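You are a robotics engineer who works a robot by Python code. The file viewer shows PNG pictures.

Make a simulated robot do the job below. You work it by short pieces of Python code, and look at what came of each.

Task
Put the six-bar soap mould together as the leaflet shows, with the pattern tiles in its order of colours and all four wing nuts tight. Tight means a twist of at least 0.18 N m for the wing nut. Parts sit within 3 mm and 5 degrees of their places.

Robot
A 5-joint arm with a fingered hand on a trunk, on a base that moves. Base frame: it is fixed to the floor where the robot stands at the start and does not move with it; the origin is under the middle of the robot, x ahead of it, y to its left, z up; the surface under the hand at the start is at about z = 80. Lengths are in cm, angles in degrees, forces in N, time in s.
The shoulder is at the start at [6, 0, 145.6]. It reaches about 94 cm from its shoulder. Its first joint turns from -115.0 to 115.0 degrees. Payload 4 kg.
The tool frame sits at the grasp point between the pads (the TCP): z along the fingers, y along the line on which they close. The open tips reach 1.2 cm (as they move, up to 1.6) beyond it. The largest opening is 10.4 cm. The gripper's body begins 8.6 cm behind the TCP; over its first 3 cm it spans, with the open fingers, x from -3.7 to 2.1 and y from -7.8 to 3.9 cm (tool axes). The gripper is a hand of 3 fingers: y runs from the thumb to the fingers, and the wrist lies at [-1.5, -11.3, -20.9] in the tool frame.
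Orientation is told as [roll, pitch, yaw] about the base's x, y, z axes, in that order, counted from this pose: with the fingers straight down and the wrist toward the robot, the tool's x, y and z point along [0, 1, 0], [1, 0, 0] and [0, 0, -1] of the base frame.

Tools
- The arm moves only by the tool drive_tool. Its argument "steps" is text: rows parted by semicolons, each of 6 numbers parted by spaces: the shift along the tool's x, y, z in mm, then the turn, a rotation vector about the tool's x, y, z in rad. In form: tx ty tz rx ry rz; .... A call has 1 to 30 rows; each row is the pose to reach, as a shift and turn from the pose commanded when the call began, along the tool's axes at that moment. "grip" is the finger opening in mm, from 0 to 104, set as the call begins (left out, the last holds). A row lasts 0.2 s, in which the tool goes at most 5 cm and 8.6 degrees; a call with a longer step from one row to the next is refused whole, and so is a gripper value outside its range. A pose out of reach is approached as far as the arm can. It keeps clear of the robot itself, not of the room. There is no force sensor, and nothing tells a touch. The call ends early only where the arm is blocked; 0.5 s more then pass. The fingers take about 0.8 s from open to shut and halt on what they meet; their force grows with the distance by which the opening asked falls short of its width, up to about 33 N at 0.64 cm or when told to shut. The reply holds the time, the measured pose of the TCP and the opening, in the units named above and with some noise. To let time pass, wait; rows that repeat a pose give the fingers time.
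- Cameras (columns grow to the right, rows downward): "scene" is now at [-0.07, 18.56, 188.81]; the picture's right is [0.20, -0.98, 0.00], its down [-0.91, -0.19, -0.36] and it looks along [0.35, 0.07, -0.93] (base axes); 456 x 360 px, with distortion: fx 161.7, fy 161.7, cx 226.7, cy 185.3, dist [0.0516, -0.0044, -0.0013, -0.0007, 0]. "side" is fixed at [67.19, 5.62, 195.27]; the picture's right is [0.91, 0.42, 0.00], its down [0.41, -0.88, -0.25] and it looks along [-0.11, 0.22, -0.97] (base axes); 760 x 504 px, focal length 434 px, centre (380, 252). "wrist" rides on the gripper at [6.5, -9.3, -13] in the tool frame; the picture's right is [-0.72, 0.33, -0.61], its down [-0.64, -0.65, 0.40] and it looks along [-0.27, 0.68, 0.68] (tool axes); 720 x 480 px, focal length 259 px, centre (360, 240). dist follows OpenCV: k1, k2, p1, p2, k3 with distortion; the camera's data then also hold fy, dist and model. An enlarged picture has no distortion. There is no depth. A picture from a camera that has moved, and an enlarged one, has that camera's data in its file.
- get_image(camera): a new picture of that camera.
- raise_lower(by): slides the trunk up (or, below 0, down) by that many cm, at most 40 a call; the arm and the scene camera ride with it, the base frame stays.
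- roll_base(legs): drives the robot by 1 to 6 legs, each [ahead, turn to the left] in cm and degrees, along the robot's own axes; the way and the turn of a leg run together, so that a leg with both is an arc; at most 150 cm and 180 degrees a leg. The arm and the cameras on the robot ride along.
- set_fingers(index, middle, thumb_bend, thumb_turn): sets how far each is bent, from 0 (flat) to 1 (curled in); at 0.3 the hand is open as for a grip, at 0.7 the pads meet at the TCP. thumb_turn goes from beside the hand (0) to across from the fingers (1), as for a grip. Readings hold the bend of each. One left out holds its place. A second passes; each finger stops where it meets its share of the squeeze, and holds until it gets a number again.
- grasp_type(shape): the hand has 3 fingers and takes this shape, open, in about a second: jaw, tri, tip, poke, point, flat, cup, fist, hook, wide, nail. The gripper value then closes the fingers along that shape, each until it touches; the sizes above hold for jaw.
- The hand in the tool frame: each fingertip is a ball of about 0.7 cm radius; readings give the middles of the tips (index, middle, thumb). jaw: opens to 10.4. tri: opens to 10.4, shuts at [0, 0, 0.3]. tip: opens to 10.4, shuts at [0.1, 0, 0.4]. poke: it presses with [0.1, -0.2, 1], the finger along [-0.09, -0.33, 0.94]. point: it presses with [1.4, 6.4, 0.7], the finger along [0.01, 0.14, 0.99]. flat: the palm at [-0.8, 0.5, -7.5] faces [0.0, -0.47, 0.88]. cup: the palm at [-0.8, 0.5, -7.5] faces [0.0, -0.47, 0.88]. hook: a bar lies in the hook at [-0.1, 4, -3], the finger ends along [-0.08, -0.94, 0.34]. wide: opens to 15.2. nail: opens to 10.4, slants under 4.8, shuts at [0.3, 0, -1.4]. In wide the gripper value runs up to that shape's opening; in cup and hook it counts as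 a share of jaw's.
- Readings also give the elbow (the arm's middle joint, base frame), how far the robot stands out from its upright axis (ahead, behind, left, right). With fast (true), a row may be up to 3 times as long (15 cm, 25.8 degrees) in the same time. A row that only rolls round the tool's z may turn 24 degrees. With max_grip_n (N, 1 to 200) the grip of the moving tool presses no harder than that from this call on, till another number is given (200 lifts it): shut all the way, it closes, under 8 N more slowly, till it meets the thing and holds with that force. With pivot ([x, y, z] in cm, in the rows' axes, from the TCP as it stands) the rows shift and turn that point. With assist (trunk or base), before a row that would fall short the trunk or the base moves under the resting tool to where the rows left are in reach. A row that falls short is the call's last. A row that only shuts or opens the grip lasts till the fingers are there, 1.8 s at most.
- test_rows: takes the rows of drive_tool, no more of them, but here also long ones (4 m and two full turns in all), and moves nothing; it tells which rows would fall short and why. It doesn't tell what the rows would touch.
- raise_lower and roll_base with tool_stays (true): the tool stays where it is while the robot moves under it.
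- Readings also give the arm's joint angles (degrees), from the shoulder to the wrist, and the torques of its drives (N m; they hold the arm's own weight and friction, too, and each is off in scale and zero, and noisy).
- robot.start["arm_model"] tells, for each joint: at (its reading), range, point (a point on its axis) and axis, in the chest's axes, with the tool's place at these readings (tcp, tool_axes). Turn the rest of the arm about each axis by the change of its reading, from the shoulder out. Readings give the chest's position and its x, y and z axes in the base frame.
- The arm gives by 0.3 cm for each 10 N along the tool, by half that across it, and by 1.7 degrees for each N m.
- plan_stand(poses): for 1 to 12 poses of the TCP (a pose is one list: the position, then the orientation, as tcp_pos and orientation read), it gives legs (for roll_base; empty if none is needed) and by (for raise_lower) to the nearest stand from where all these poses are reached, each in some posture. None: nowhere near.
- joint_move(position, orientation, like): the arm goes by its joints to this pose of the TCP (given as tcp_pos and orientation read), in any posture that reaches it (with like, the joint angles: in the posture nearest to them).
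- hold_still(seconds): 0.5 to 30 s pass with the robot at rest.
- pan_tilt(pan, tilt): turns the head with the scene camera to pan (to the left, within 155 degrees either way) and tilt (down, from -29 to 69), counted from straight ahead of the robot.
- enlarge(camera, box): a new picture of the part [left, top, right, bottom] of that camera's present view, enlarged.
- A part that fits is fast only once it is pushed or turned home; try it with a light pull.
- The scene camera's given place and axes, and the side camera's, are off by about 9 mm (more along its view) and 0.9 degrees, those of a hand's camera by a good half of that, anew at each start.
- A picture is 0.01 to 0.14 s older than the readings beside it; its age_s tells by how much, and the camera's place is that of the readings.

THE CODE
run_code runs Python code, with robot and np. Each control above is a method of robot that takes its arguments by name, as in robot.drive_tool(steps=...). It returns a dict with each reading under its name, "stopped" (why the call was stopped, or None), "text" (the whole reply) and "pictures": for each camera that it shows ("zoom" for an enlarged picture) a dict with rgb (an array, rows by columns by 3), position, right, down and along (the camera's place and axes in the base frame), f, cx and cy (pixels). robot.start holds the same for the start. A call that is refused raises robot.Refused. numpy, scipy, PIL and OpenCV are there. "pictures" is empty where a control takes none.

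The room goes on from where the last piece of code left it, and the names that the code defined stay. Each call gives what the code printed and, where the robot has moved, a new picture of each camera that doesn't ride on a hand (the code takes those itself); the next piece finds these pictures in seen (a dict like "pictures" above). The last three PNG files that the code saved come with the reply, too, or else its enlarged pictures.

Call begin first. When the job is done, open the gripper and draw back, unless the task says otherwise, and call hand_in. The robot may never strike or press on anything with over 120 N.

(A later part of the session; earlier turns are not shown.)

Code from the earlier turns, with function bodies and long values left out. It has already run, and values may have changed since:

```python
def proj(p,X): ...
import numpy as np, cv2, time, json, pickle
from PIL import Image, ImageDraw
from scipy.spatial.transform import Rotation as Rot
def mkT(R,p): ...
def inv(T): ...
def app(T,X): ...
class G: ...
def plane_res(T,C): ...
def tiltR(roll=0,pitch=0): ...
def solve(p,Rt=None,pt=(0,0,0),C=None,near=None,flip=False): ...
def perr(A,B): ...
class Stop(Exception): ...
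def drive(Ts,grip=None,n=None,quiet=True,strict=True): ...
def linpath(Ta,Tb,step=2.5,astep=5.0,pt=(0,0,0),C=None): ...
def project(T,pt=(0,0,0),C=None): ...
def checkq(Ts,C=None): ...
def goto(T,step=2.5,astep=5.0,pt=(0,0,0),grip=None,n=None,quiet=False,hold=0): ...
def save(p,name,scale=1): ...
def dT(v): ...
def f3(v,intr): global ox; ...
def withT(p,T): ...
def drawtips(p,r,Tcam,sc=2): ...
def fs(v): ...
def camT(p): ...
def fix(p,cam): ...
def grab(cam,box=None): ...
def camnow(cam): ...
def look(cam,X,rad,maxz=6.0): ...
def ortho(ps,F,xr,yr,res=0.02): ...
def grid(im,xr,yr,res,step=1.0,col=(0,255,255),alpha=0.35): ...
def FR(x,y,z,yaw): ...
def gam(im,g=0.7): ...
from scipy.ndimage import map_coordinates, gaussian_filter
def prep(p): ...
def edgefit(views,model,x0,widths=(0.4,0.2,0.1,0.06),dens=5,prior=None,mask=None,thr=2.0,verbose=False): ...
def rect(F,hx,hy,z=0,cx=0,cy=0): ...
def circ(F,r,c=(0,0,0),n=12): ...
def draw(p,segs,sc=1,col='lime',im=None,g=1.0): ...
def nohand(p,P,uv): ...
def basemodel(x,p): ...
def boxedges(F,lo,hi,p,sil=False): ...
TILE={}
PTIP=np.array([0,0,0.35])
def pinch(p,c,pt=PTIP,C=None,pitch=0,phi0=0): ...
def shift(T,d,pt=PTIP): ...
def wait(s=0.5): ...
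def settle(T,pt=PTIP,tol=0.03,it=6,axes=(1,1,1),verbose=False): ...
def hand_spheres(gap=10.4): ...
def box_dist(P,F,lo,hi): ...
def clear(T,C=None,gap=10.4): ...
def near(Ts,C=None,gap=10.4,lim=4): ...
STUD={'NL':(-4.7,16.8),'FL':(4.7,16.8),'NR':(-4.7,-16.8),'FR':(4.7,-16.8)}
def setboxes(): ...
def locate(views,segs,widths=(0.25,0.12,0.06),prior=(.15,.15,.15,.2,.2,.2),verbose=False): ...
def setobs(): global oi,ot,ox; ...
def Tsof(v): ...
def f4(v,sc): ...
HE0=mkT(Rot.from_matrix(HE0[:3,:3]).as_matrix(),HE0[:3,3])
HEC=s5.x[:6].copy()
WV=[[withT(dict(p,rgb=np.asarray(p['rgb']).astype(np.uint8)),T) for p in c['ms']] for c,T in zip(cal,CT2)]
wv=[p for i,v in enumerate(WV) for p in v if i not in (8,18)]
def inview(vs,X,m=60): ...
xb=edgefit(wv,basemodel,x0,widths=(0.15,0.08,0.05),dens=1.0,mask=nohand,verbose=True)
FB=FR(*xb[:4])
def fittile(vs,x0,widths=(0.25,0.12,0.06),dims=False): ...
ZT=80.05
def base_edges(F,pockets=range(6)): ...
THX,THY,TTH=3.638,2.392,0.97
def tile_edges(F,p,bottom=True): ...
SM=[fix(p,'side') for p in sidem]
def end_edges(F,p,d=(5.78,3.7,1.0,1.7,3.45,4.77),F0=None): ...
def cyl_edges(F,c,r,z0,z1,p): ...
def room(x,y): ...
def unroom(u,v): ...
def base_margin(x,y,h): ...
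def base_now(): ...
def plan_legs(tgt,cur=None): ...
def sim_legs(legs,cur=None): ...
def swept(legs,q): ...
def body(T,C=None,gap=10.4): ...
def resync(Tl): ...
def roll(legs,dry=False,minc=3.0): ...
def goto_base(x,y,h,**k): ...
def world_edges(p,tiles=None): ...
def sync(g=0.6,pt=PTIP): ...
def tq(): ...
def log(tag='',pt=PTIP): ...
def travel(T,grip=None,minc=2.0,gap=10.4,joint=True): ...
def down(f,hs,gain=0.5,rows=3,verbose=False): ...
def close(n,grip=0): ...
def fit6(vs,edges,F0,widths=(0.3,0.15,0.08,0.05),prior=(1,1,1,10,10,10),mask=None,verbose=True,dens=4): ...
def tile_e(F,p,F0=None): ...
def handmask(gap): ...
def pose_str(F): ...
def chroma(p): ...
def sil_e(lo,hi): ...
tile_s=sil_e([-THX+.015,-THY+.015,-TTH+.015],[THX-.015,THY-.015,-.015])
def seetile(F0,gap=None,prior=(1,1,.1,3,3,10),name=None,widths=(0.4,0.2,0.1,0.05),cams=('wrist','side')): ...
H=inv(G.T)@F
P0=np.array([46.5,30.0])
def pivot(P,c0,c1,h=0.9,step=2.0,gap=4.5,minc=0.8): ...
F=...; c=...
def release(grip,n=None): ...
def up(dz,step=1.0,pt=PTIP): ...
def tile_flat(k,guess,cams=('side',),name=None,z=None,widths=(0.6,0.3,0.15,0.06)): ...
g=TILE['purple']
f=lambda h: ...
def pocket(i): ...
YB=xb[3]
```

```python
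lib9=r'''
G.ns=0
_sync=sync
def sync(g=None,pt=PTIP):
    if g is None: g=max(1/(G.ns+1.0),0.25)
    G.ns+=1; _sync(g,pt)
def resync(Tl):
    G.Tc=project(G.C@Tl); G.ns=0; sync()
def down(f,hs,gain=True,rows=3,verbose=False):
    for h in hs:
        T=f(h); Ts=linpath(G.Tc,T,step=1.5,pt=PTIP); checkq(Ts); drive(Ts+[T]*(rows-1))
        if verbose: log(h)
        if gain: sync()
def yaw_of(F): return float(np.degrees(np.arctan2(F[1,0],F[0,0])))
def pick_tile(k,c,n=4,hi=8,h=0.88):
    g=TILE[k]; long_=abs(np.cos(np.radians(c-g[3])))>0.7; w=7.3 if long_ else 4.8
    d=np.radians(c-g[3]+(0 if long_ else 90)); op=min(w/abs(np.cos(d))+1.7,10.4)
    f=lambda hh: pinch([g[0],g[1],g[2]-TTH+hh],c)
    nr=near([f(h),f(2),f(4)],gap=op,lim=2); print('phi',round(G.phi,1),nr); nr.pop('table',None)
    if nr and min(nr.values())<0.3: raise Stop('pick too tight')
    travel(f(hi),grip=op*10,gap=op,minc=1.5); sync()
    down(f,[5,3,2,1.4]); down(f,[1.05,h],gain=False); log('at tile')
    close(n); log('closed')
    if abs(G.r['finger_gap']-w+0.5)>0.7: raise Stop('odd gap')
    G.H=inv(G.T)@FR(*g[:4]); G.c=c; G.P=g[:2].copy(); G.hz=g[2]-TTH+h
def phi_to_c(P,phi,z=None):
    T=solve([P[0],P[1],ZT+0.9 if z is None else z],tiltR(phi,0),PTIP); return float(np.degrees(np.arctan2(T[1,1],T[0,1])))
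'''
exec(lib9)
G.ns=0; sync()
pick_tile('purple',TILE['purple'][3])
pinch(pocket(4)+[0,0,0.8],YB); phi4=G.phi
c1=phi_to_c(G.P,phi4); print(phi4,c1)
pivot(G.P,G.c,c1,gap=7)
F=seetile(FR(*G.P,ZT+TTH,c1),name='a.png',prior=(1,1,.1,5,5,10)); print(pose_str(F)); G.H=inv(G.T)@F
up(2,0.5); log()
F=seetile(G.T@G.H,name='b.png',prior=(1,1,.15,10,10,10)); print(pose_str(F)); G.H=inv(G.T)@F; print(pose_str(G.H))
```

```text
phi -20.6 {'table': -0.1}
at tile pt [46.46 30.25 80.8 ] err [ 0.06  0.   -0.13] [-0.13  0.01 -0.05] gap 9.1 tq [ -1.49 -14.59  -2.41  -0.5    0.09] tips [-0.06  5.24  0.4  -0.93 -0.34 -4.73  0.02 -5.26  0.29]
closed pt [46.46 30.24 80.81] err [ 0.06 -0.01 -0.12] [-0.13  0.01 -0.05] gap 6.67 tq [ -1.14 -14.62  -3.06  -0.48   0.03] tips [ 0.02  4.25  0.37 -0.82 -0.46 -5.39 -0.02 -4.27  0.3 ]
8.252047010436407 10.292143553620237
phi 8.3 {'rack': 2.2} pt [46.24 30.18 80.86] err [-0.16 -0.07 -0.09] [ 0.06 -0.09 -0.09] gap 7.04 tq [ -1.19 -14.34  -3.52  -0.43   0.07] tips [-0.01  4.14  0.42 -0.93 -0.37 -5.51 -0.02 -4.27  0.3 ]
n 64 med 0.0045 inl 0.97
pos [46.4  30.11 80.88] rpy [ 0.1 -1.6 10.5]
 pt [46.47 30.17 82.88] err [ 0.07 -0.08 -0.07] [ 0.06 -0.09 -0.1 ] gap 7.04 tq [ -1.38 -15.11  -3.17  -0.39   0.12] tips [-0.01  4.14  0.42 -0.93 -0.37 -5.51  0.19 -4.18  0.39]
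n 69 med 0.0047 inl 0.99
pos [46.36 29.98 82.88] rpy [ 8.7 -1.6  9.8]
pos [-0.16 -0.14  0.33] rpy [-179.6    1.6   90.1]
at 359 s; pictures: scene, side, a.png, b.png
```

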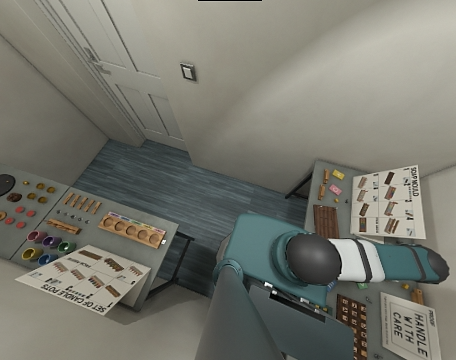

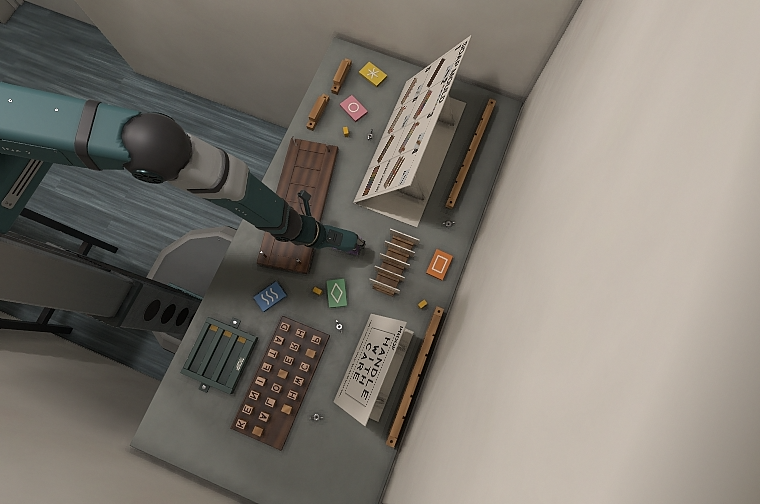

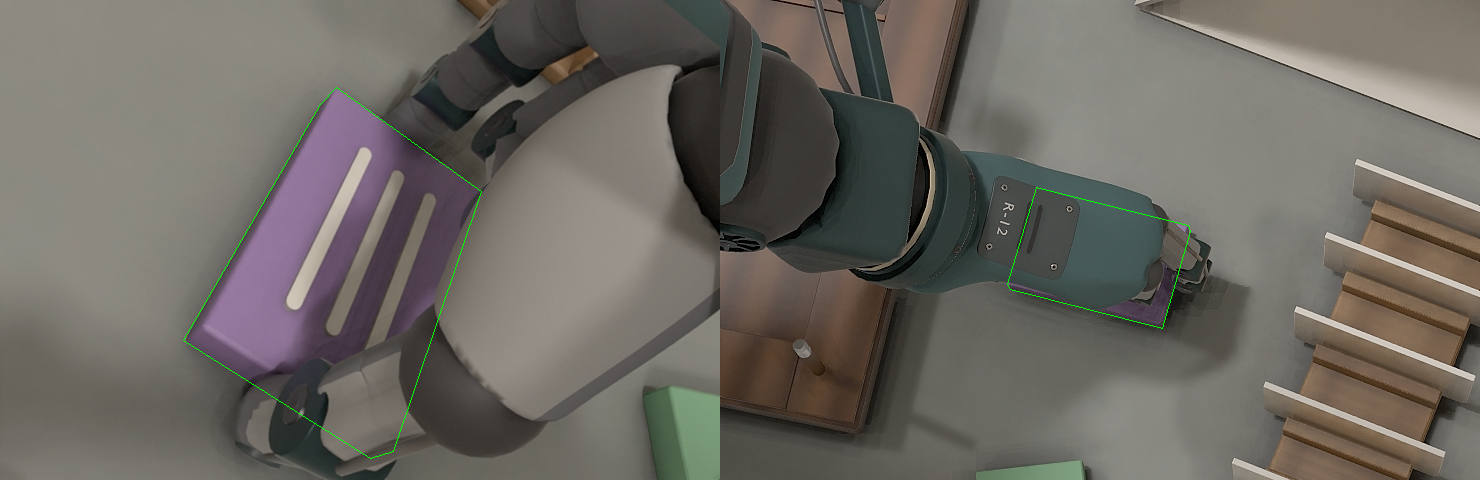

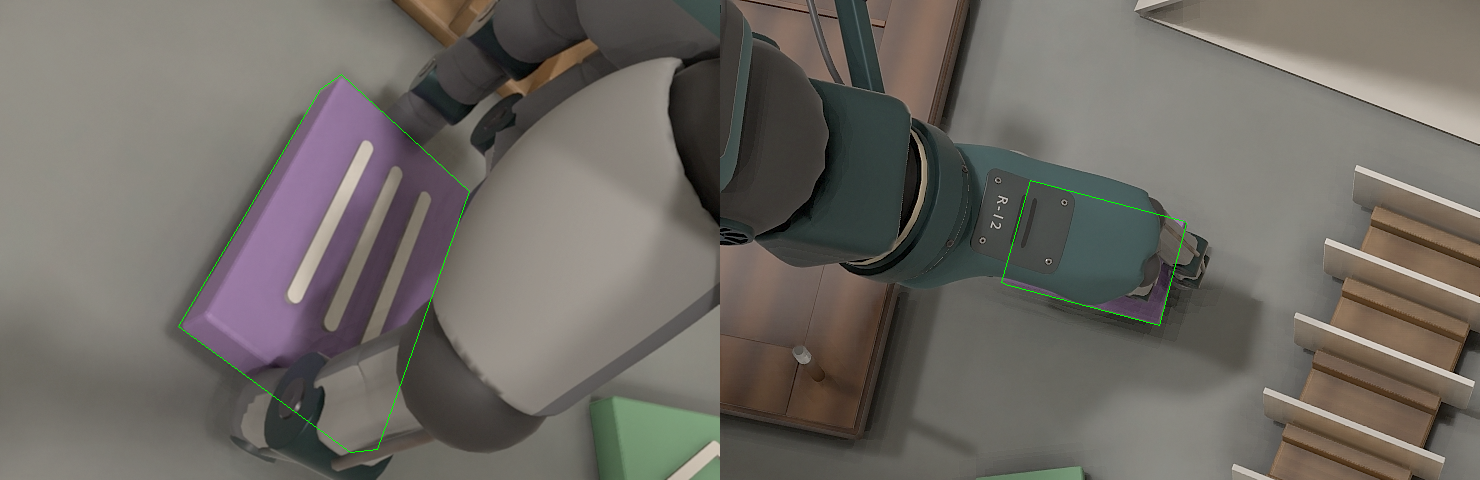

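```python
def regrip(c,h=1.0,n=4,op=84,name='b.png'):
    f=lambda hh: pinch([*G.P,ZT+hh],c,phi0=G.phi)
    release(op)
    F=seetile(FR(*G.P,ZT+TTH,c),prior=(1,1,.02,.3,.3,10)); G.P=F[:2,3].copy(); print('on table',pose_str(F))
    drive([f(h)]*3); close(n); log('closed')
    F=seetile(F,prior=(1,1,.02,.3,.3,10)); G.H=inv(G.T)@F
    up(2,0.5)
    F=seetile(G.T@G.H,name=name,prior=(1,1,.1,10,10,10)); print('lifted',pose_str(F)); G.H=inv(G.T)@F; print('H',pose_str(G.H))
f=lambda hh: pinch([*G.P,ZT+hh],c1)
down(f,[1.5,1.1,0.9],gain=False)
regrip(c1)
```

```text
n 69 med 0.0038 inl 0.96
on table pos [46.41 30.   81.03] rpy [-0.1 -0.2 11. ]
closed pt [46.28 29.92 80.9 ] err [-0.13 -0.08 -0.15] [ 0.01  0.   -0.19] gap 6.65 tq [ -1.87 -15.01  -3.32  -0.47   0.1 ] tips [ 0.07  3.99  0.41 -0.85 -0.26 -5.49  0.04 -4.39  0.25]
n 71 med 0.0034 inl 0.86
n 66 med 0.0093 inl 0.95
lifted pos [46.3  30.06 82.94] rpy [ 0.5 -1.7 10.9]
H pos [ 0.08 -0.18  0.43] rpy [172.4   1.5  89. ]
at 366 s; pictures: scene, side, b.png
```

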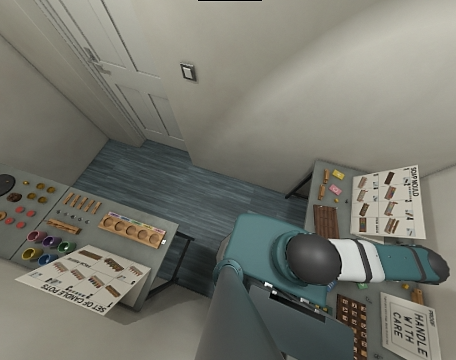

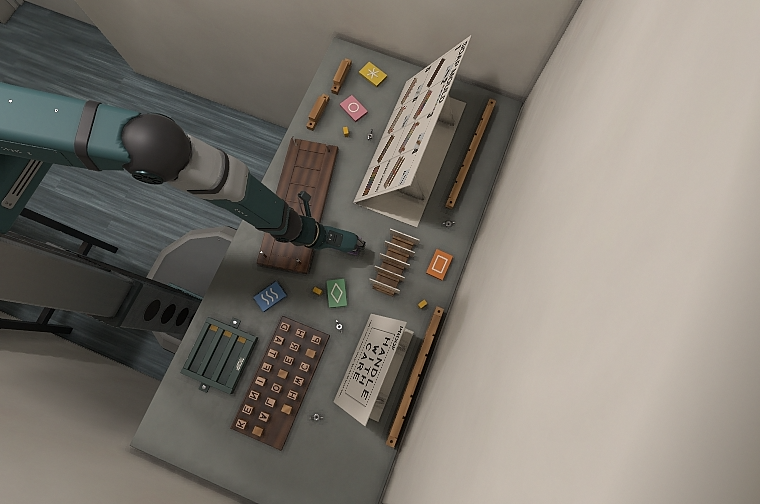

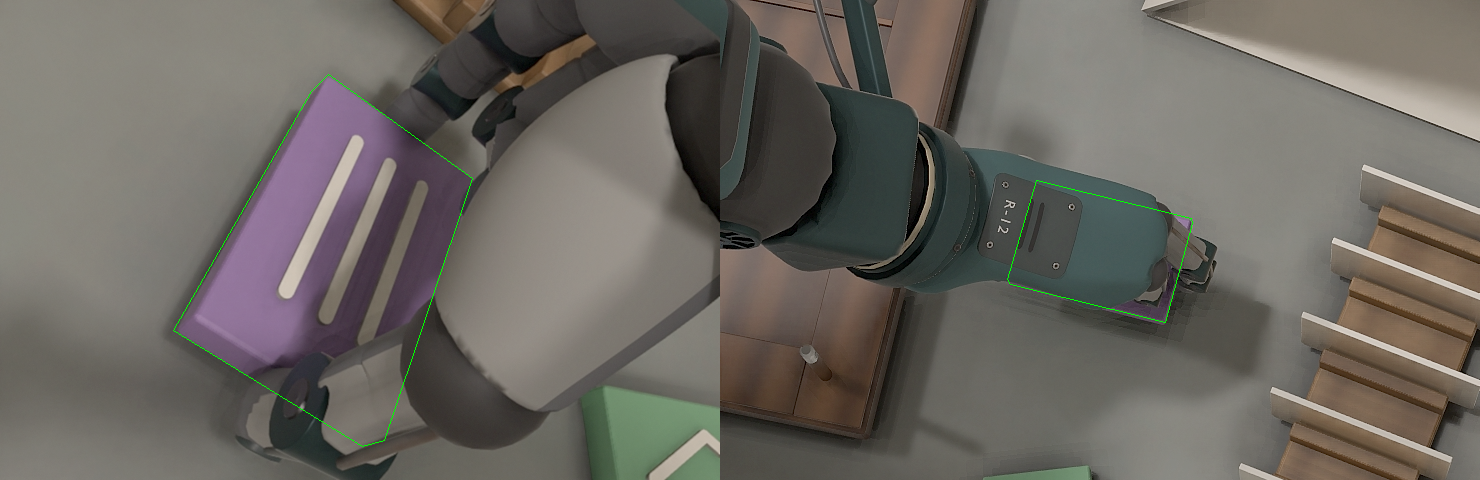

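```python
lib10=r'''
def held(Ft,H=None,axis=(1,0,0),C=None):
    """tool pose that puts the held thing at Ft, up to a lean about its own axis"""
    H=G.H if H is None else H; C=G.C if C is None else C; ax=np.array(axis,float)
    mk=lambda a: Ft@mkT(Rot.from_rotvec(ax*np.radians(a)).as_matrix(),[0,0,0])@inv(H)
    a=0
    for i in range(30):
        e=plane_res(mk(a),C); de=(plane_res(mk(a+.01),C)-e)/.01; s=np.clip(-e/de,-5,5); a+=s
        if abs(s)<1e-5: break
    G.lean=a; return mk(a)
def carry(T,zsafe,step=2.0,minc=1.5,gap=7):
    """up, across, and stop above T"""
    A=G.Tc.copy(); A[2,3]=max(A[2,3],zsafe); A=project(A,PTIP); B=T.copy(); B[2,3]=max(B[2,3],zsafe); B=project(B,PTIP)
    T1=linpath(G.Tc,A,step,pt=PTIP); T2=linpath(A,B,step,3.0,pt=PTIP); checkq(T1+T2)
    nr=near(T2[::2],gap=gap,lim=minc)
    if nr: raise Stop('carry too tight %s'%nr)
    drive(T1+T2+[B])
PD=0.2
def pocketF(i,dz=0): return FB@mkT(np.eye(3),[0,(2.5-i)*5.296,-PD+TTH+dz])
PLACED={}
def static_edges(p):
    S=rect(FB,6.811,18.786)[1:4:1] if app(inv(FB),p['position'])[0]<-6.8 else rect(FB,6.811,18.786)
    return S
'''
exec(lib10)
T=held(pocketF(4,1.2)); print(G.lean)
carry(T,88); sync()
for dz in (3,2,1.2,0.7):
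    goto(held(pocketF(4,dz)),pt=PTIP,step=1.5,quiet=True,hold=2); sync()
log()
F=seetile(G.T@G.H,name='a.png',prior=(1,1,.1,5,5,10)); print(pose_str(inv(pocketF(4))@F))
p=grab('wrist',[60,120,480,400]); draw(p,base_edges(FB),2,g=0.7).save('b.png')
```

```text
0.7271207828744868
 pt [31.32 27.06 83.53] err [ 0.12 -0.05 -0.05] [-0.08 -0.17 -0.07] gap 7.06 tq [ -1.48 -13.27  -0.61  -0.5    0.15] tips [ 0.07  3.99  0.41 -0.85 -0.26 -5.49 -0.01 -4.42  0.35]
n 81 med 0.0063 inl 0.88
pos [-0.01 -0.07  0.61] rpy [ 0.5 -0.7  0.7]
at 372 s; pictures: scene, side, a.png, b.png
```

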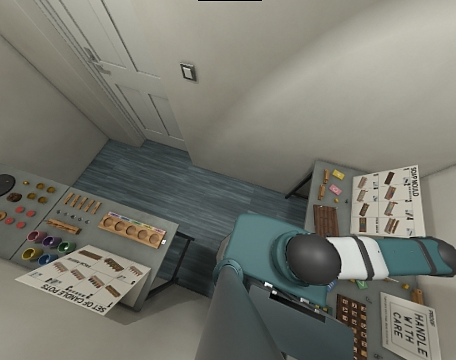

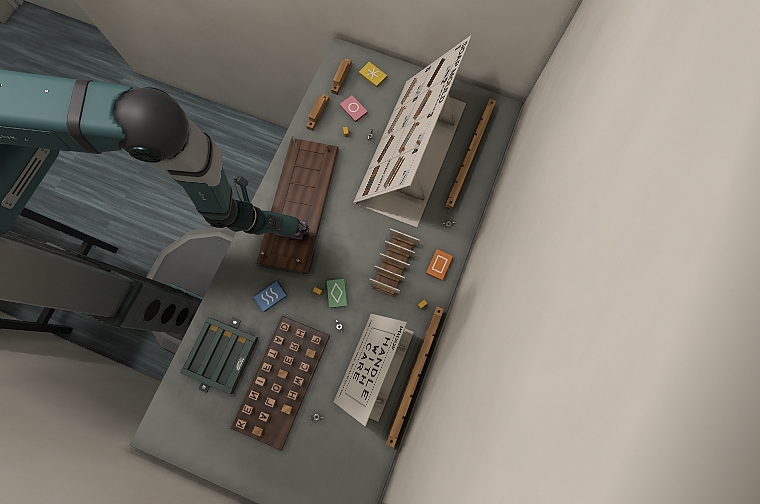

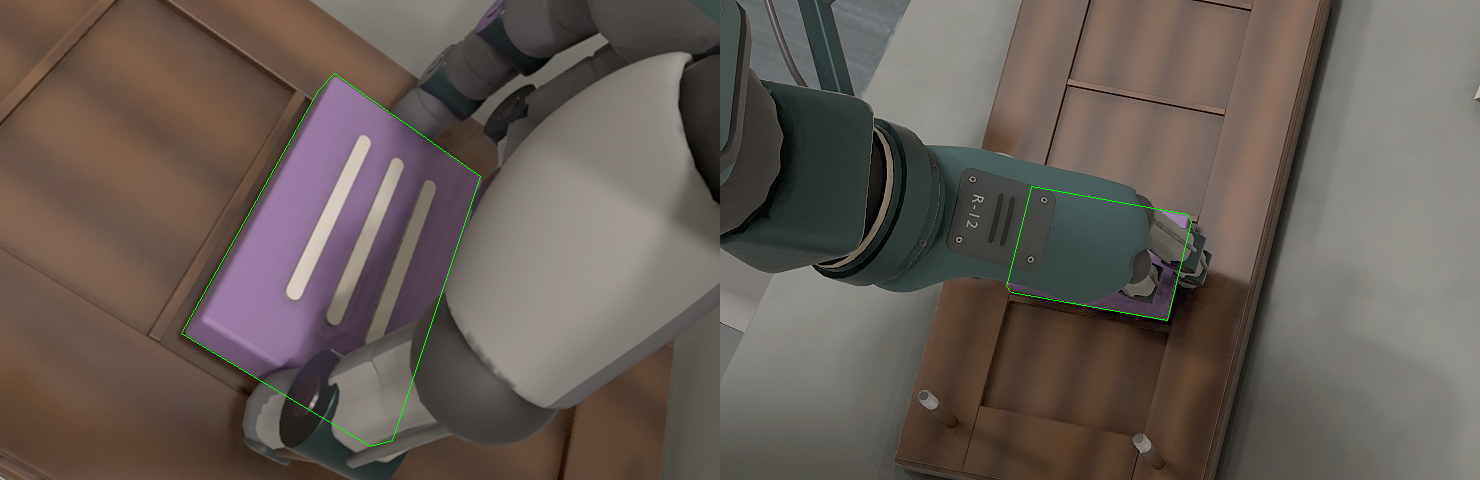

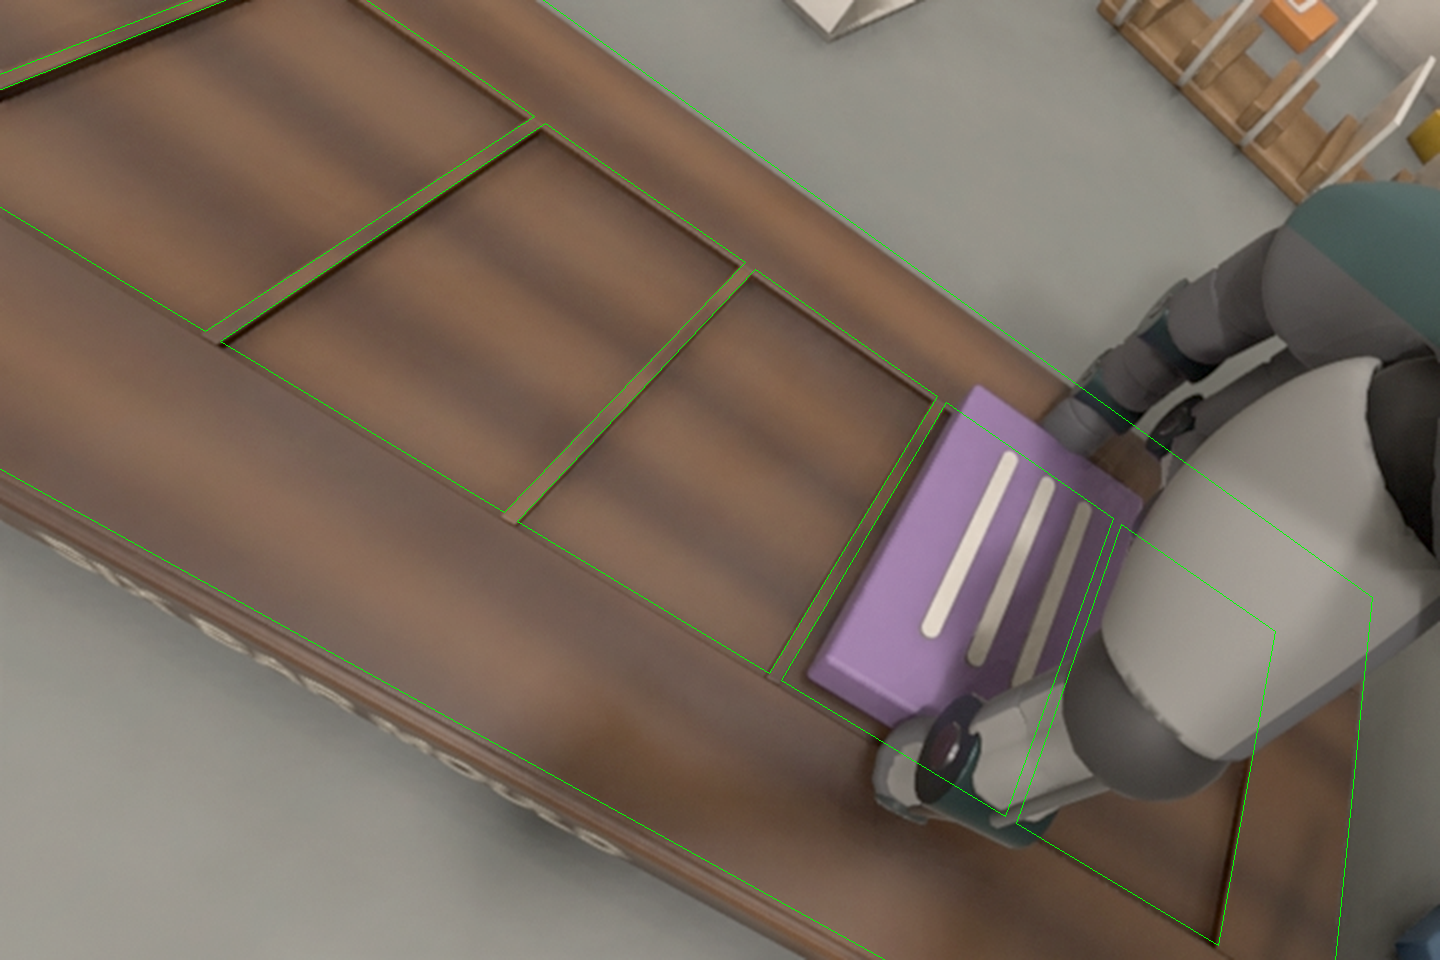

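```python
lib11=r'''
OCC={}
def ray_box(o,X,F,lo,hi,eps=0.03):
    Fi=inv(F); o=app(Fi,o); d=app(Fi,X)-o; d=np.where(np.abs(d)<1e-9,1e-9,d)
    t1=(np.array(lo)-o)/d; t2=(np.array(hi)-o)/d
    tn=np.minimum(t1,t2).max(1); tf=np.maximum(t1,t2).min(1)
    return (tn<tf)&(tf>0)&(tn<1-eps/np.linalg.norm(d,axis=1))
def occmask(gap=None,extra=(),skip=(),grow=0.12):
    hm=handmask(G.r['finger_gap'] if gap is None else gap)
    bs=[b for k,b in OCC.items() if k not in skip]+list(extra)
    def m(p,X,uv):
        ok=hm(p,X,uv)
        if p.get('cam')=='wrist':
            q=(uv-[p['cx'],p['cy']])/p['f']*259.3+[360,240]
            ok&=np.array([cv2.pointPolygonTest(palmpoly,(float(a),float(b)),False)<0 for a,b in q])
        else:
            P,R=body(project(G.Tc)); v=P-p['position']; d=X-p['position']; d=d/np.linalg.norm(d,axis=1)[:,None]; t=d@v.T
            ok&=~((v*v).sum(1)[None]-t*t<(R[None]*1.05)**2)[:,R>2.1].any(1)
        for F,lo,hi in bs: ok&=~ray_box(p['position'],X,F,np.array(lo)-grow,np.array(hi)+grow,eps=grow*3)
        return ok
    return m
palmpoly=np.array([[720,200],[640,215],[540,180],[440,168],[425,190],[430,228],[385,260],[365,310],[380,350],[420,350],[480,300],[520,380],[600,450],[620,480],[720,480]],np.float32)
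def base_e(p,F=None,d=None):
    F=FB if F is None else F; d=PD if d is None else d; c=app(inv(F),p['position']); S=[]
    R=rect(F,6.811,18.786); S+=[R[i] for i,v in enumerate([c[1]<-18.8,c[0]>6.8,c[1]>18.8,c[0]<-6.8]) if not v]
    for k in range(6):
        y=(k-2.5)*5.296; S+=rect(F,3.776,2.52,0,0,y); B=rect(F,3.776,2.52,-d,0,y)
        for i,v in enumerate([c[1]-(y-2.52),3.776-c[0],(y+2.52)-c[1],c[0]+3.776]):
            if v/c[2]>0.35: S.append(B[i])
    for k,(x,y) in STUD.items():
        if 'top'+k not in OCC: S+=cyl_edges(F,(x,y),0.295,STUDZ.get(k,0.5),4.6,p)
    return S
STUDZ={}
def samples(p,S,mask,dens=2):
    P=[];D=[]
    for A,B in S:
        n=max(2,int(np.linalg.norm(B-A)*dens)); P.append(A+(B-A)*((np.arange(n)+.5)/n)[:,None]); D.append(np.tile(B-A,(n,1)))
    P=np.vstack(P); D=np.vstack(D); ok=(P-p['position'])@p['along']>3; P=P[ok]; D=D[ok]
    uv=proj(p,P); h,w=p['rgb'].shape[:2]; ok=(uv[:,0]>15)&(uv[:,0]<w-15)&(uv[:,1]>15)&(uv[:,1]<h-15)
    P,D,uv=P[ok],D[ok],uv[ok]
    if mask is not None and len(P): ok=mask(p,P,uv); P,D,uv=P[ok],D[ok],uv[ok]
    t=proj(p,P+D*1e-3)-uv; t/=np.linalg.norm(t,axis=1)[:,None]+1e-12
    return P,np.c_[-t[:,1],t[:,0]]
def coarse(views,edges,mask,rng=0.35,step=0.035,axes=((1,0,0),(0,1,0)),cap=6.0):
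    """world shift of the model that puts most of it on picture edges"""
    o=np.arange(-rng,rng+1e-6,step); sc=np.zeros((len(o),len(o))); A=np.array(axes,float)
    for p in views:
        g=prep(p); P,N=samples(p,edges(p),mask)
        if not len(P): continue
        gx=cv2.Sobel(g,cv2.CV_32F,1,0,ksize=3)/8; gy=cv2.Sobel(g,cv2.CV_32F,0,1,ksize=3)/8; h,w=g.shape[:2]
        for i,a in enumerate(o):
            Q=P[None]+a*A[0]+o[:,None,None]*A[1]; uv=np.floor(proj(p,Q)).astype(int); u=uv[...,0].clip(0,w-1); v=uv[...,1].clip(0,h-1)
            sc[i]+=np.tanh(np.linalg.norm(gx[v,u]*N[None,:,:1]+gy[v,u]*N[None,:,1:],axis=-1)/cap).sum(1)
    sc=gaussian_filter(sc,0.7); i,j=np.unravel_index(sc.argmax(),sc.shape)
    return o[i]*A[0]+o[j]*A[1]
def loc(views,edges=base_e,extra=(),verbose=False,rng=0.35):
    """corrects wrist views on the fixed edges; returns D with true = D @ as-read"""
    mask=occmask(extra=extra); d=coarse(views,edges,mask,rng)
    Tt=camT(views[0])@inv(HE0@dT(HEC)); Ti=inv(Tt); x0=np.r_[-Tt[:3,:3].T@d,0,0,0]
    Sv={id(p):np.array(edges(p)) for p in views}
    def m(x,p): return app(Tt@inv(dT(x))@Ti,Sv[id(p)].reshape(-1,3)).reshape(-1,2,3)
    x=edgefit(views,m,x0,widths=(0.07,0.05,0.04),dens=2,mask=mask,prior=(.1,.1,.1,.12,.12,.12),verbose=verbose,thr=1.2)
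    return Tt@dT(x)@Ti
def moved(p,D): return withT(p,D@camT(p))
WBOX=([60,60,420,300],[150,220,540,480])
def see_held(Hbox,edges,prior=(1,1,.08,3,3,10),name=None,rad=5.5,chrom=True,widths=(0.3,0.15,0.06),side=True,stat=base_e,verbose=False):
    F0=G.T@G.H; vs=[grab('wrist',b) for b in WBOX]
    D=loc(vs,stat,extra=[(F0,*Hbox)],verbose=verbose); G.Tv=D@G.T; F0=D@F0
    ws=[moved(look('wrist',F0[:3,3],rad),D)]+([look('side',F0[:3,3],rad)] if side else [])
    F=fit6([chroma(p) if chrom else p for p in ws],edges,F0,mask=occmask(),prior=prior,widths=widths,verbose=verbose)
    G.H=inv(G.Tv)@F
    if name:
        ims=[np.array(draw(p,base_e(p),col='cyan',im=draw(p,edges(F,p),1,g=0.7)))[:480] for p in ws]; save(np.hstack(ims),name)
    return F
TBOX=([-THX,-THY,-TTH],[THX,THY,0.1])
def see_tile(name=None,verbose=False): return see_held(TBOX,tile_s,name=name,verbose=verbose)
def rel(Ft,F):
    D=inv(Ft)@F; return D[:3,3],Rot.from_matrix(D[:3,:3]).as_euler('xyz',degrees=True)
'''
exec(lib11)
vs=[moved(p,np.eye(4)) for p in WV[19]+WV[2]]
x=edgefit([dict(p,cam='w') for p in vs],lambda x,p: base_e(p,FB,x[0]),[0.2],widths=(0.06,0.05),dens=2,mask=nohand,verbose=True); print('pocket depth',x)
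F=see_tile('a.png',verbose=True); print('tool vis-read',*perr(G.T,G.Tv),'tile',*rel(pocketF(4),F))
```

```text
n 873 med 0.0054 inl 0.99
pocket depth [0.23]
n 358 med 0.0065 inl 0.97
n 72 med 0.0068 inl 0.89
tool vis-read [0.13 0.02 0.07] [-0.11 -0.02  0.02] tile [ 0.13 -0.09  0.66] [ 0.55 -0.81  0.79]
at 372 s; pictures: a.png
```

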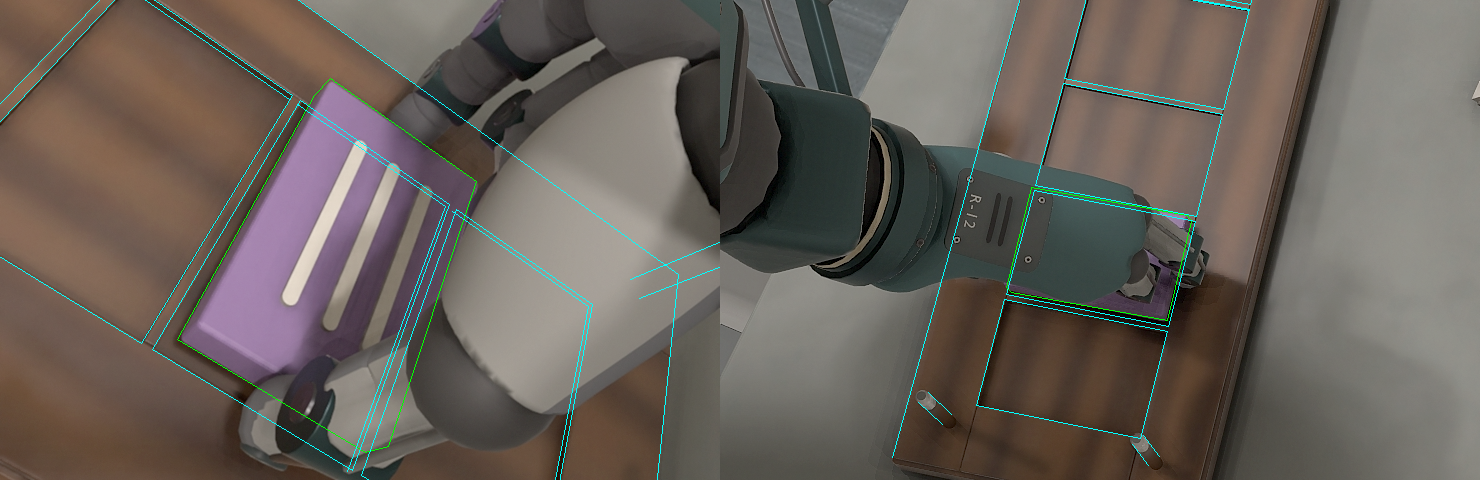

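```python
PD=0.24
def vsync(g=0.8,pt=PTIP):
    T=G.T; G.T=G.Tv; _sync(g,pt); G.T=T
def servo(Ft,see,tol=0.05,atol=0.6,it=6,axis=(1,0,0),ztol=0.12,name=None,g=0.75):
    for i in range(it):
        F=see(name); p,a=rel(Ft,F); print('  off',p,a)
        if np.abs(p[:2]).max()<tol and abs(a[2])<atol and abs(p[2])<ztol: return True
        if i==it-1: return False
        vsync(g); T=held(Ft,axis=axis); Ts=linpath(G.Tc,T,step=0.5,astep=1.5,pt=PTIP); checkq(Ts); drive(Ts+[T]*2)
print(servo(pocketF(4,0.45),see_tile,name='a.png'))
for dz in (0.3,0.15,0.05):
    T=G.Tc.copy(); T[2,3]-=0.15 if dz>0.1 else 0.1; drive([project(T,PTIP)]*3); log(dz)
F=see_tile('a.png'); print(*rel(pocketF(4),F))
```

```text
off [ 0.13 -0.08  0.26] [ 0.45 -0.8   0.74]
  off [ 0.06 -0.01 -0.27] [ 0.93 -1.88  0.41]
  off [0.02 0.07 0.08] [ 1.18 -0.32  0.03]
  off [ 0.04 -0.03  0.07] [ 1.05 -0.31  0.04]
True
0.3 pt [30.93 27.17 83.41] err [-0.2   0.17  0.05] [ 0.2  -0.41  0.05] gap 7.06 tq [ -1.71 -12.6   -0.91  -0.46   0.1 ] tips [ 0.07  3.99  0.41 -0.85 -0.26 -5.49 -0.01 -4.42  0.35]
0.15 pt [31.09 26.98 83.24] err [-0.04 -0.02  0.03] [ 0.2  -0.41  0.05] gap 7.06 tq [ -1.53 -12.72  -1.08  -0.46   0.06] tips [ 0.07  3.99  0.41 -0.85 -0.26 -5.49 -0.01 -4.42  0.35]
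0.05 pt [31.1  27.12 83.13] err [-0.03  0.12  0.02] [ 0.18 -0.31  0.05] gap 7.07 tq [ -1.17 -12.39  -0.6   -0.31   0.  ] tips [ 0.07  3.99  0.41 -0.85 -0.26 -5.49 -0.01 -4.42  0.35]
[ 0.1  -0.04  0.1 ] [ 1.13 -1.01  0.05]
at 377 s; pictures: scene, side, a.png
```

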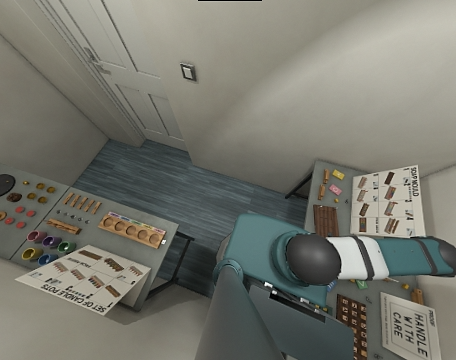

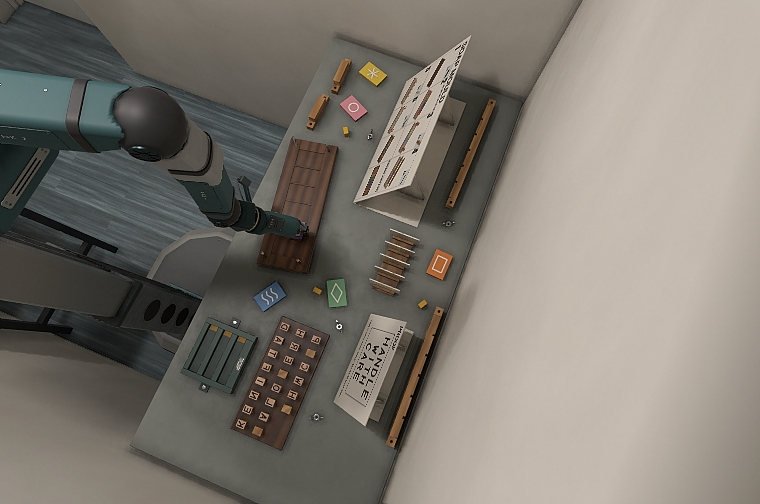

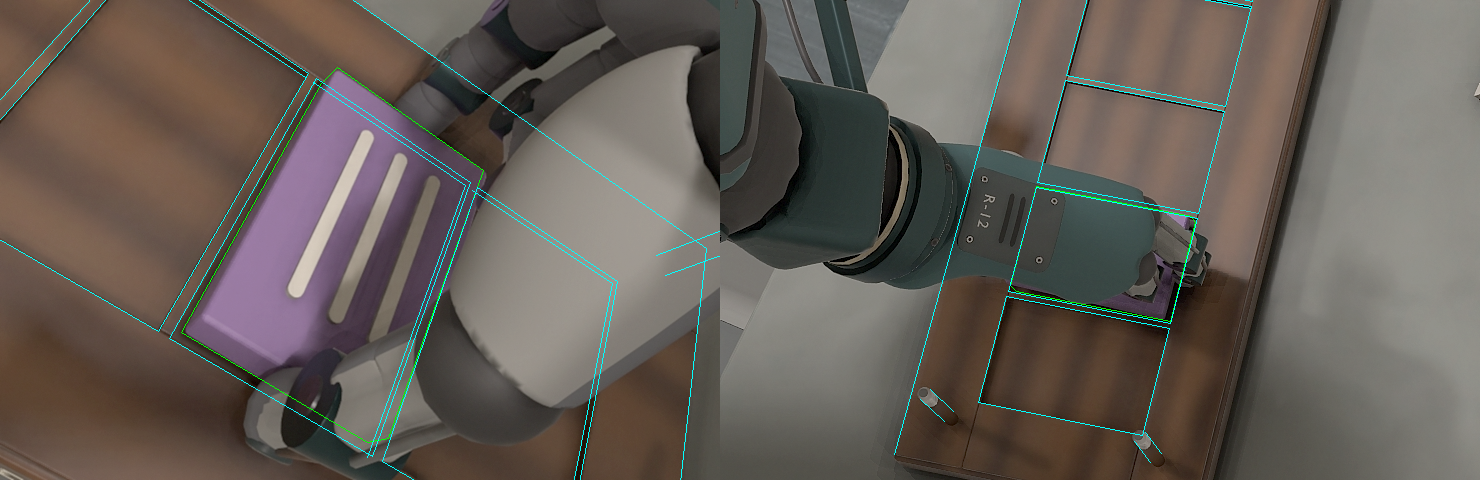

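```python
def nudge(d,F=None,rows=3):
    F=FB if F is None else F
    T=G.Tc.copy(); T[:3,3]+=F[:3,:3]@np.array(d,float); drive([project(T,PTIP)]*rows)
nudge([-0.1,0.03,0])
F=see_tile(); print(*rel(pocketF(4),F)); log()
release(84); up(1.5,0.5); up(3,1.0)
def check_tile(k,i,name='a.png'):
    Ft=pocketF(i); vs=[grab('wrist',b) for b in WBOX]; D=loc(vs,extra=[(Ft,*TBOX)])
    ws=[moved(look('wrist',Ft[:3,3],5.5),D),look('side',Ft[:3,3],5.5)]
    F=fit6([chroma(p) for p in ws],tile_s,Ft,mask=occmask(skip=(k,)),prior=(1,1,.5,5,5,10),widths=(0.3,0.15,0.06))
    print(k,'in pocket',*rel(Ft,F))
    save(np.hstack([np.array(draw(p,tile_s(F,p),1,g=0.7))[:480] for p in ws]),name)
    TILE[k]=np.array([*F[:3,3],yaw_of(F)]); OCC[k]=(F,*TBOX); PLACED[k]=F
    return F
up(4,1.5); check_tile('purple',4);
```

```text
[-0.04 -0.04  0.22] [ 1.   -0.17 -0.05]
 pt [30.96 27.03 83.25] err [-0.06  0.02  0.14] [ 0.18 -0.31 -0.02] gap 7.07 tq [ -1.79 -11.41  -0.18   0.08   0.04] tips [ 0.07  3.99  0.41 -0.85 -0.26 -5.49 -0.01 -4.42  0.35]
n 110 med 0.0099 inl 0.95
purple in pocket [-0.35 -0.03  0.01] [-0.55 -2.36 -0.91]
at 382 s; pictures: scene, side, a.png
```

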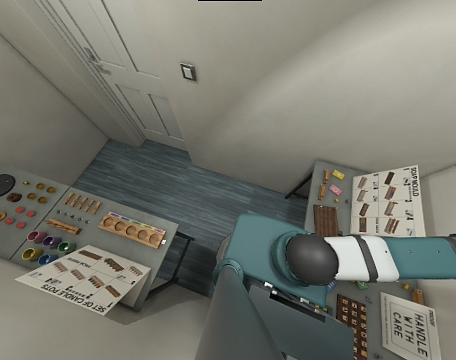

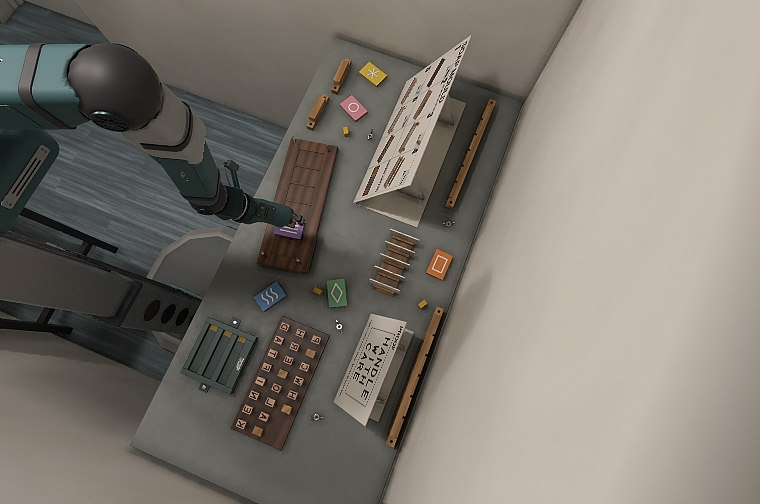

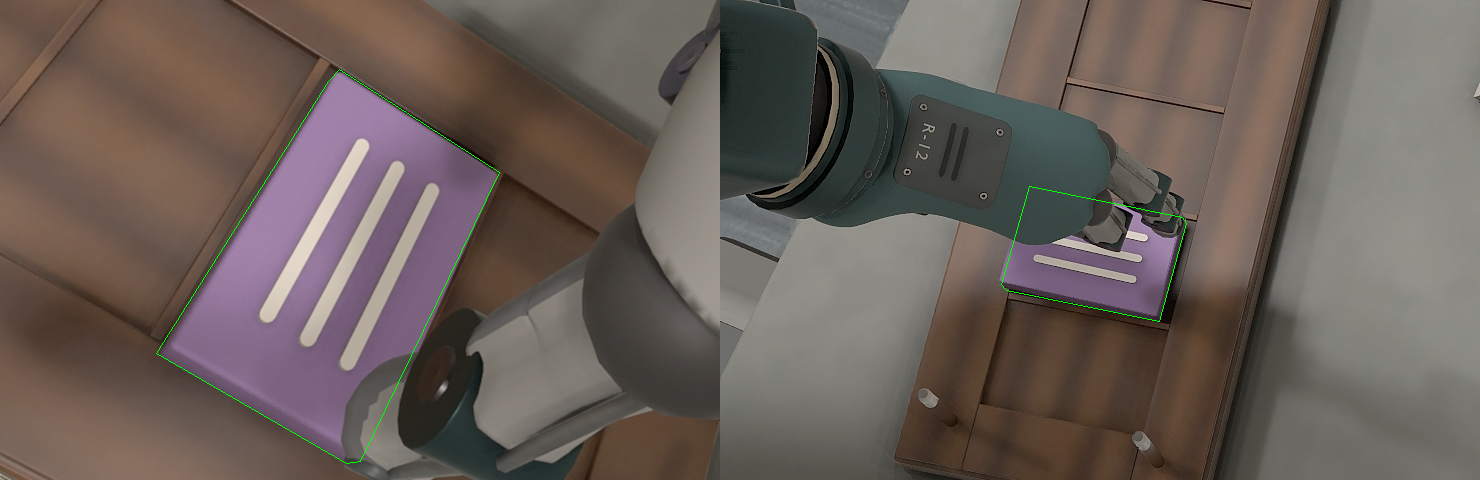

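```python
travel(pinch([*pocket(5)[:2]+[3,-4],93],YB))
F=check_tile('purple',4,'b.png')
Ft=pocketF(4); p=look('side',Ft[:3,3],4); xr=(-6,6); yr=(-4,4)
a=grid(gam(ortho(p,FB@FR(0,-1.5*5.296,0,0),xr,yr,0.015)),xr,yr,0.015,1)
pw=look('wrist',Ft[:3,3],4.5)
save(np.hstack([a[:720],np.array(Image.fromarray(gam(pw['rgb'])).resize((1080,720)))]),'a.png')
```

```text
n 168 med 0.0186 inl 0.79
purple in pocket [-0.19 -0.08  0.52] [2.03 9.14 0.7 ]
at 384 s; pictures: scene, side, b.png, a.png
```

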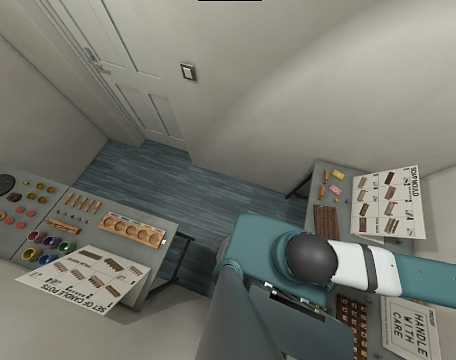

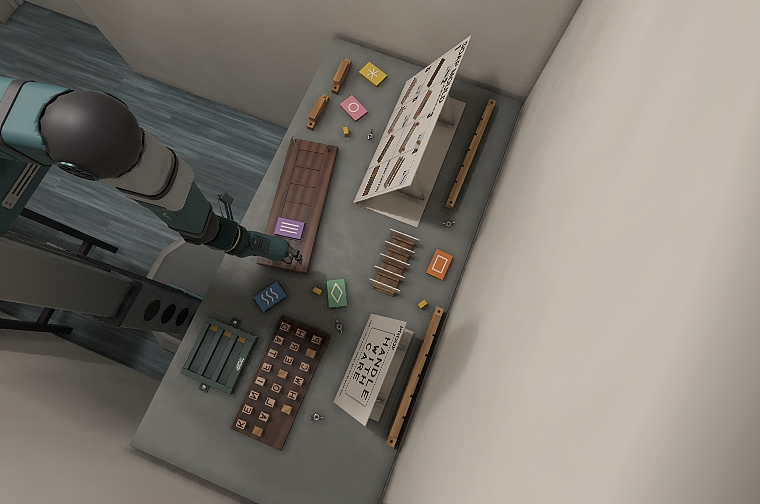

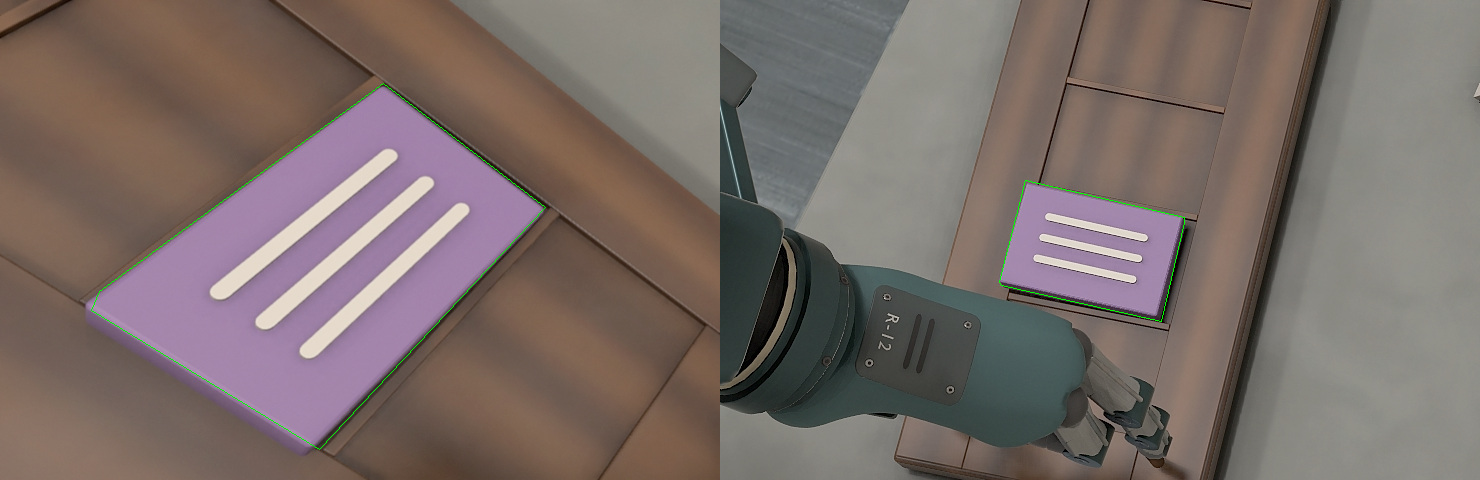

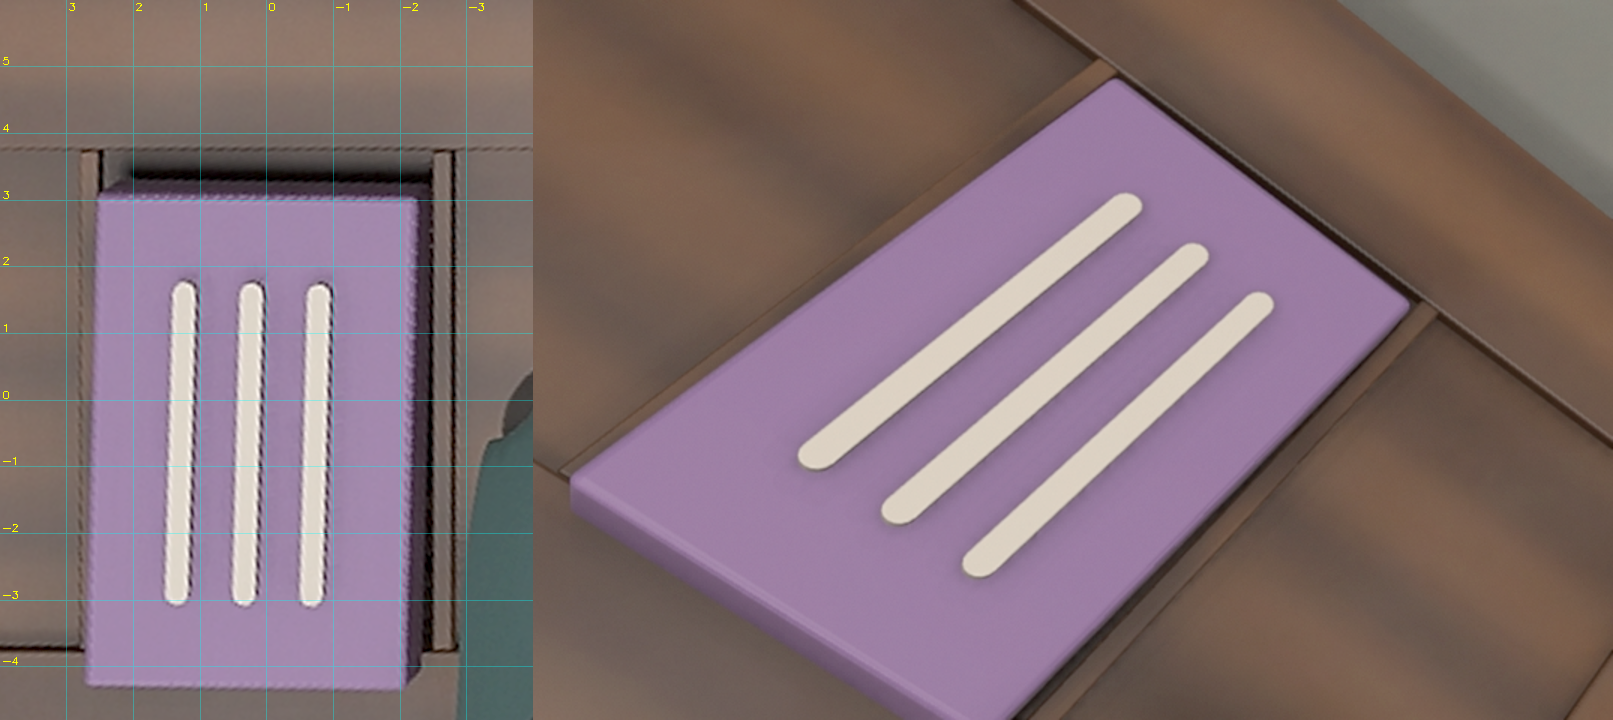

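```python
def stadium(F,a,b,r,z):
    a=np.array(a,float); b=np.array(b,float); t=(b-a)/np.linalg.norm(b-a); n=np.array([-t[1],t[0]])
    P=[a+r*n,b+r*n]+[b+r*(n*np.cos(u)+t*np.sin(u)) for u in (0.8,1.57,2.35)]+[b-r*n,a-r*n]+[a-r*(n*np.cos(u)+t*np.sin(u)) for u in (0.8,1.57,2.35)]
    P=app(F,[[*q,z] for q in P]); return [(P[i],P[(i+1)%len(P)]) for i in range(len(P))]
def purple_e(F,p,F0=None,z=0.08,d=(2.24,0.175,1.0)):
    return [s for y in (-d[2],0,d[2]) for s in stadium(F,(-d[0],y),(d[0],y),d[1],z)]
# reference: the same tile when it lay on the table
x=TILE_ref=edgefit(inview(wv+SM,[44.7,34.6,81],0),lambda x,p: purple_e(FR(x[0],x[1],x[2],x[3]),p,z=0,d=x[4:7]),[44.709,34.644,81.12,96.41,2.24,0.175,1.0],widths=(0.1,0.06,0.04),dens=4,mask=nohand,verbose=True); print(np.round(x,3))
vs=[grab('wrist',b) for b in WBOX]; D=loc(vs,verbose=True)
ws=[moved(look('wrist',Ft[:3,3],5.5),D),look('side',Ft[:3,3],5.5)]
pe=lambda F,p,F0=None: purple_e(F,p,z=TILE_ref[2]-(ZT+TTH),d=TILE_ref[4:7])
F=fit6(ws,pe,Ft@dT([-0.37,0,0.15,0,0,-0.9]),prior=(1,1,1,10,10,10),widths=(0.15,0.1,0.05),dens=6); print(*rel(Ft,F))
save(np.hstack([np.array(draw(p,pe(F,p)+tile_e(F,p),1,g=0.7))[:480] for p in ws]),'a.png')
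```

```text
n 1963 med 0.0031 inl 1.0
[44.72 34.65 81.26 96.33  2.18  0.19  1.  ]
n 307 med 0.0075 inl 0.86
n 355 med 0.0126 inl 1.0
[-0.36 -0.02  0.18] [-2.05  1.75 -0.86]
at 384 s; pictures: a.png
```

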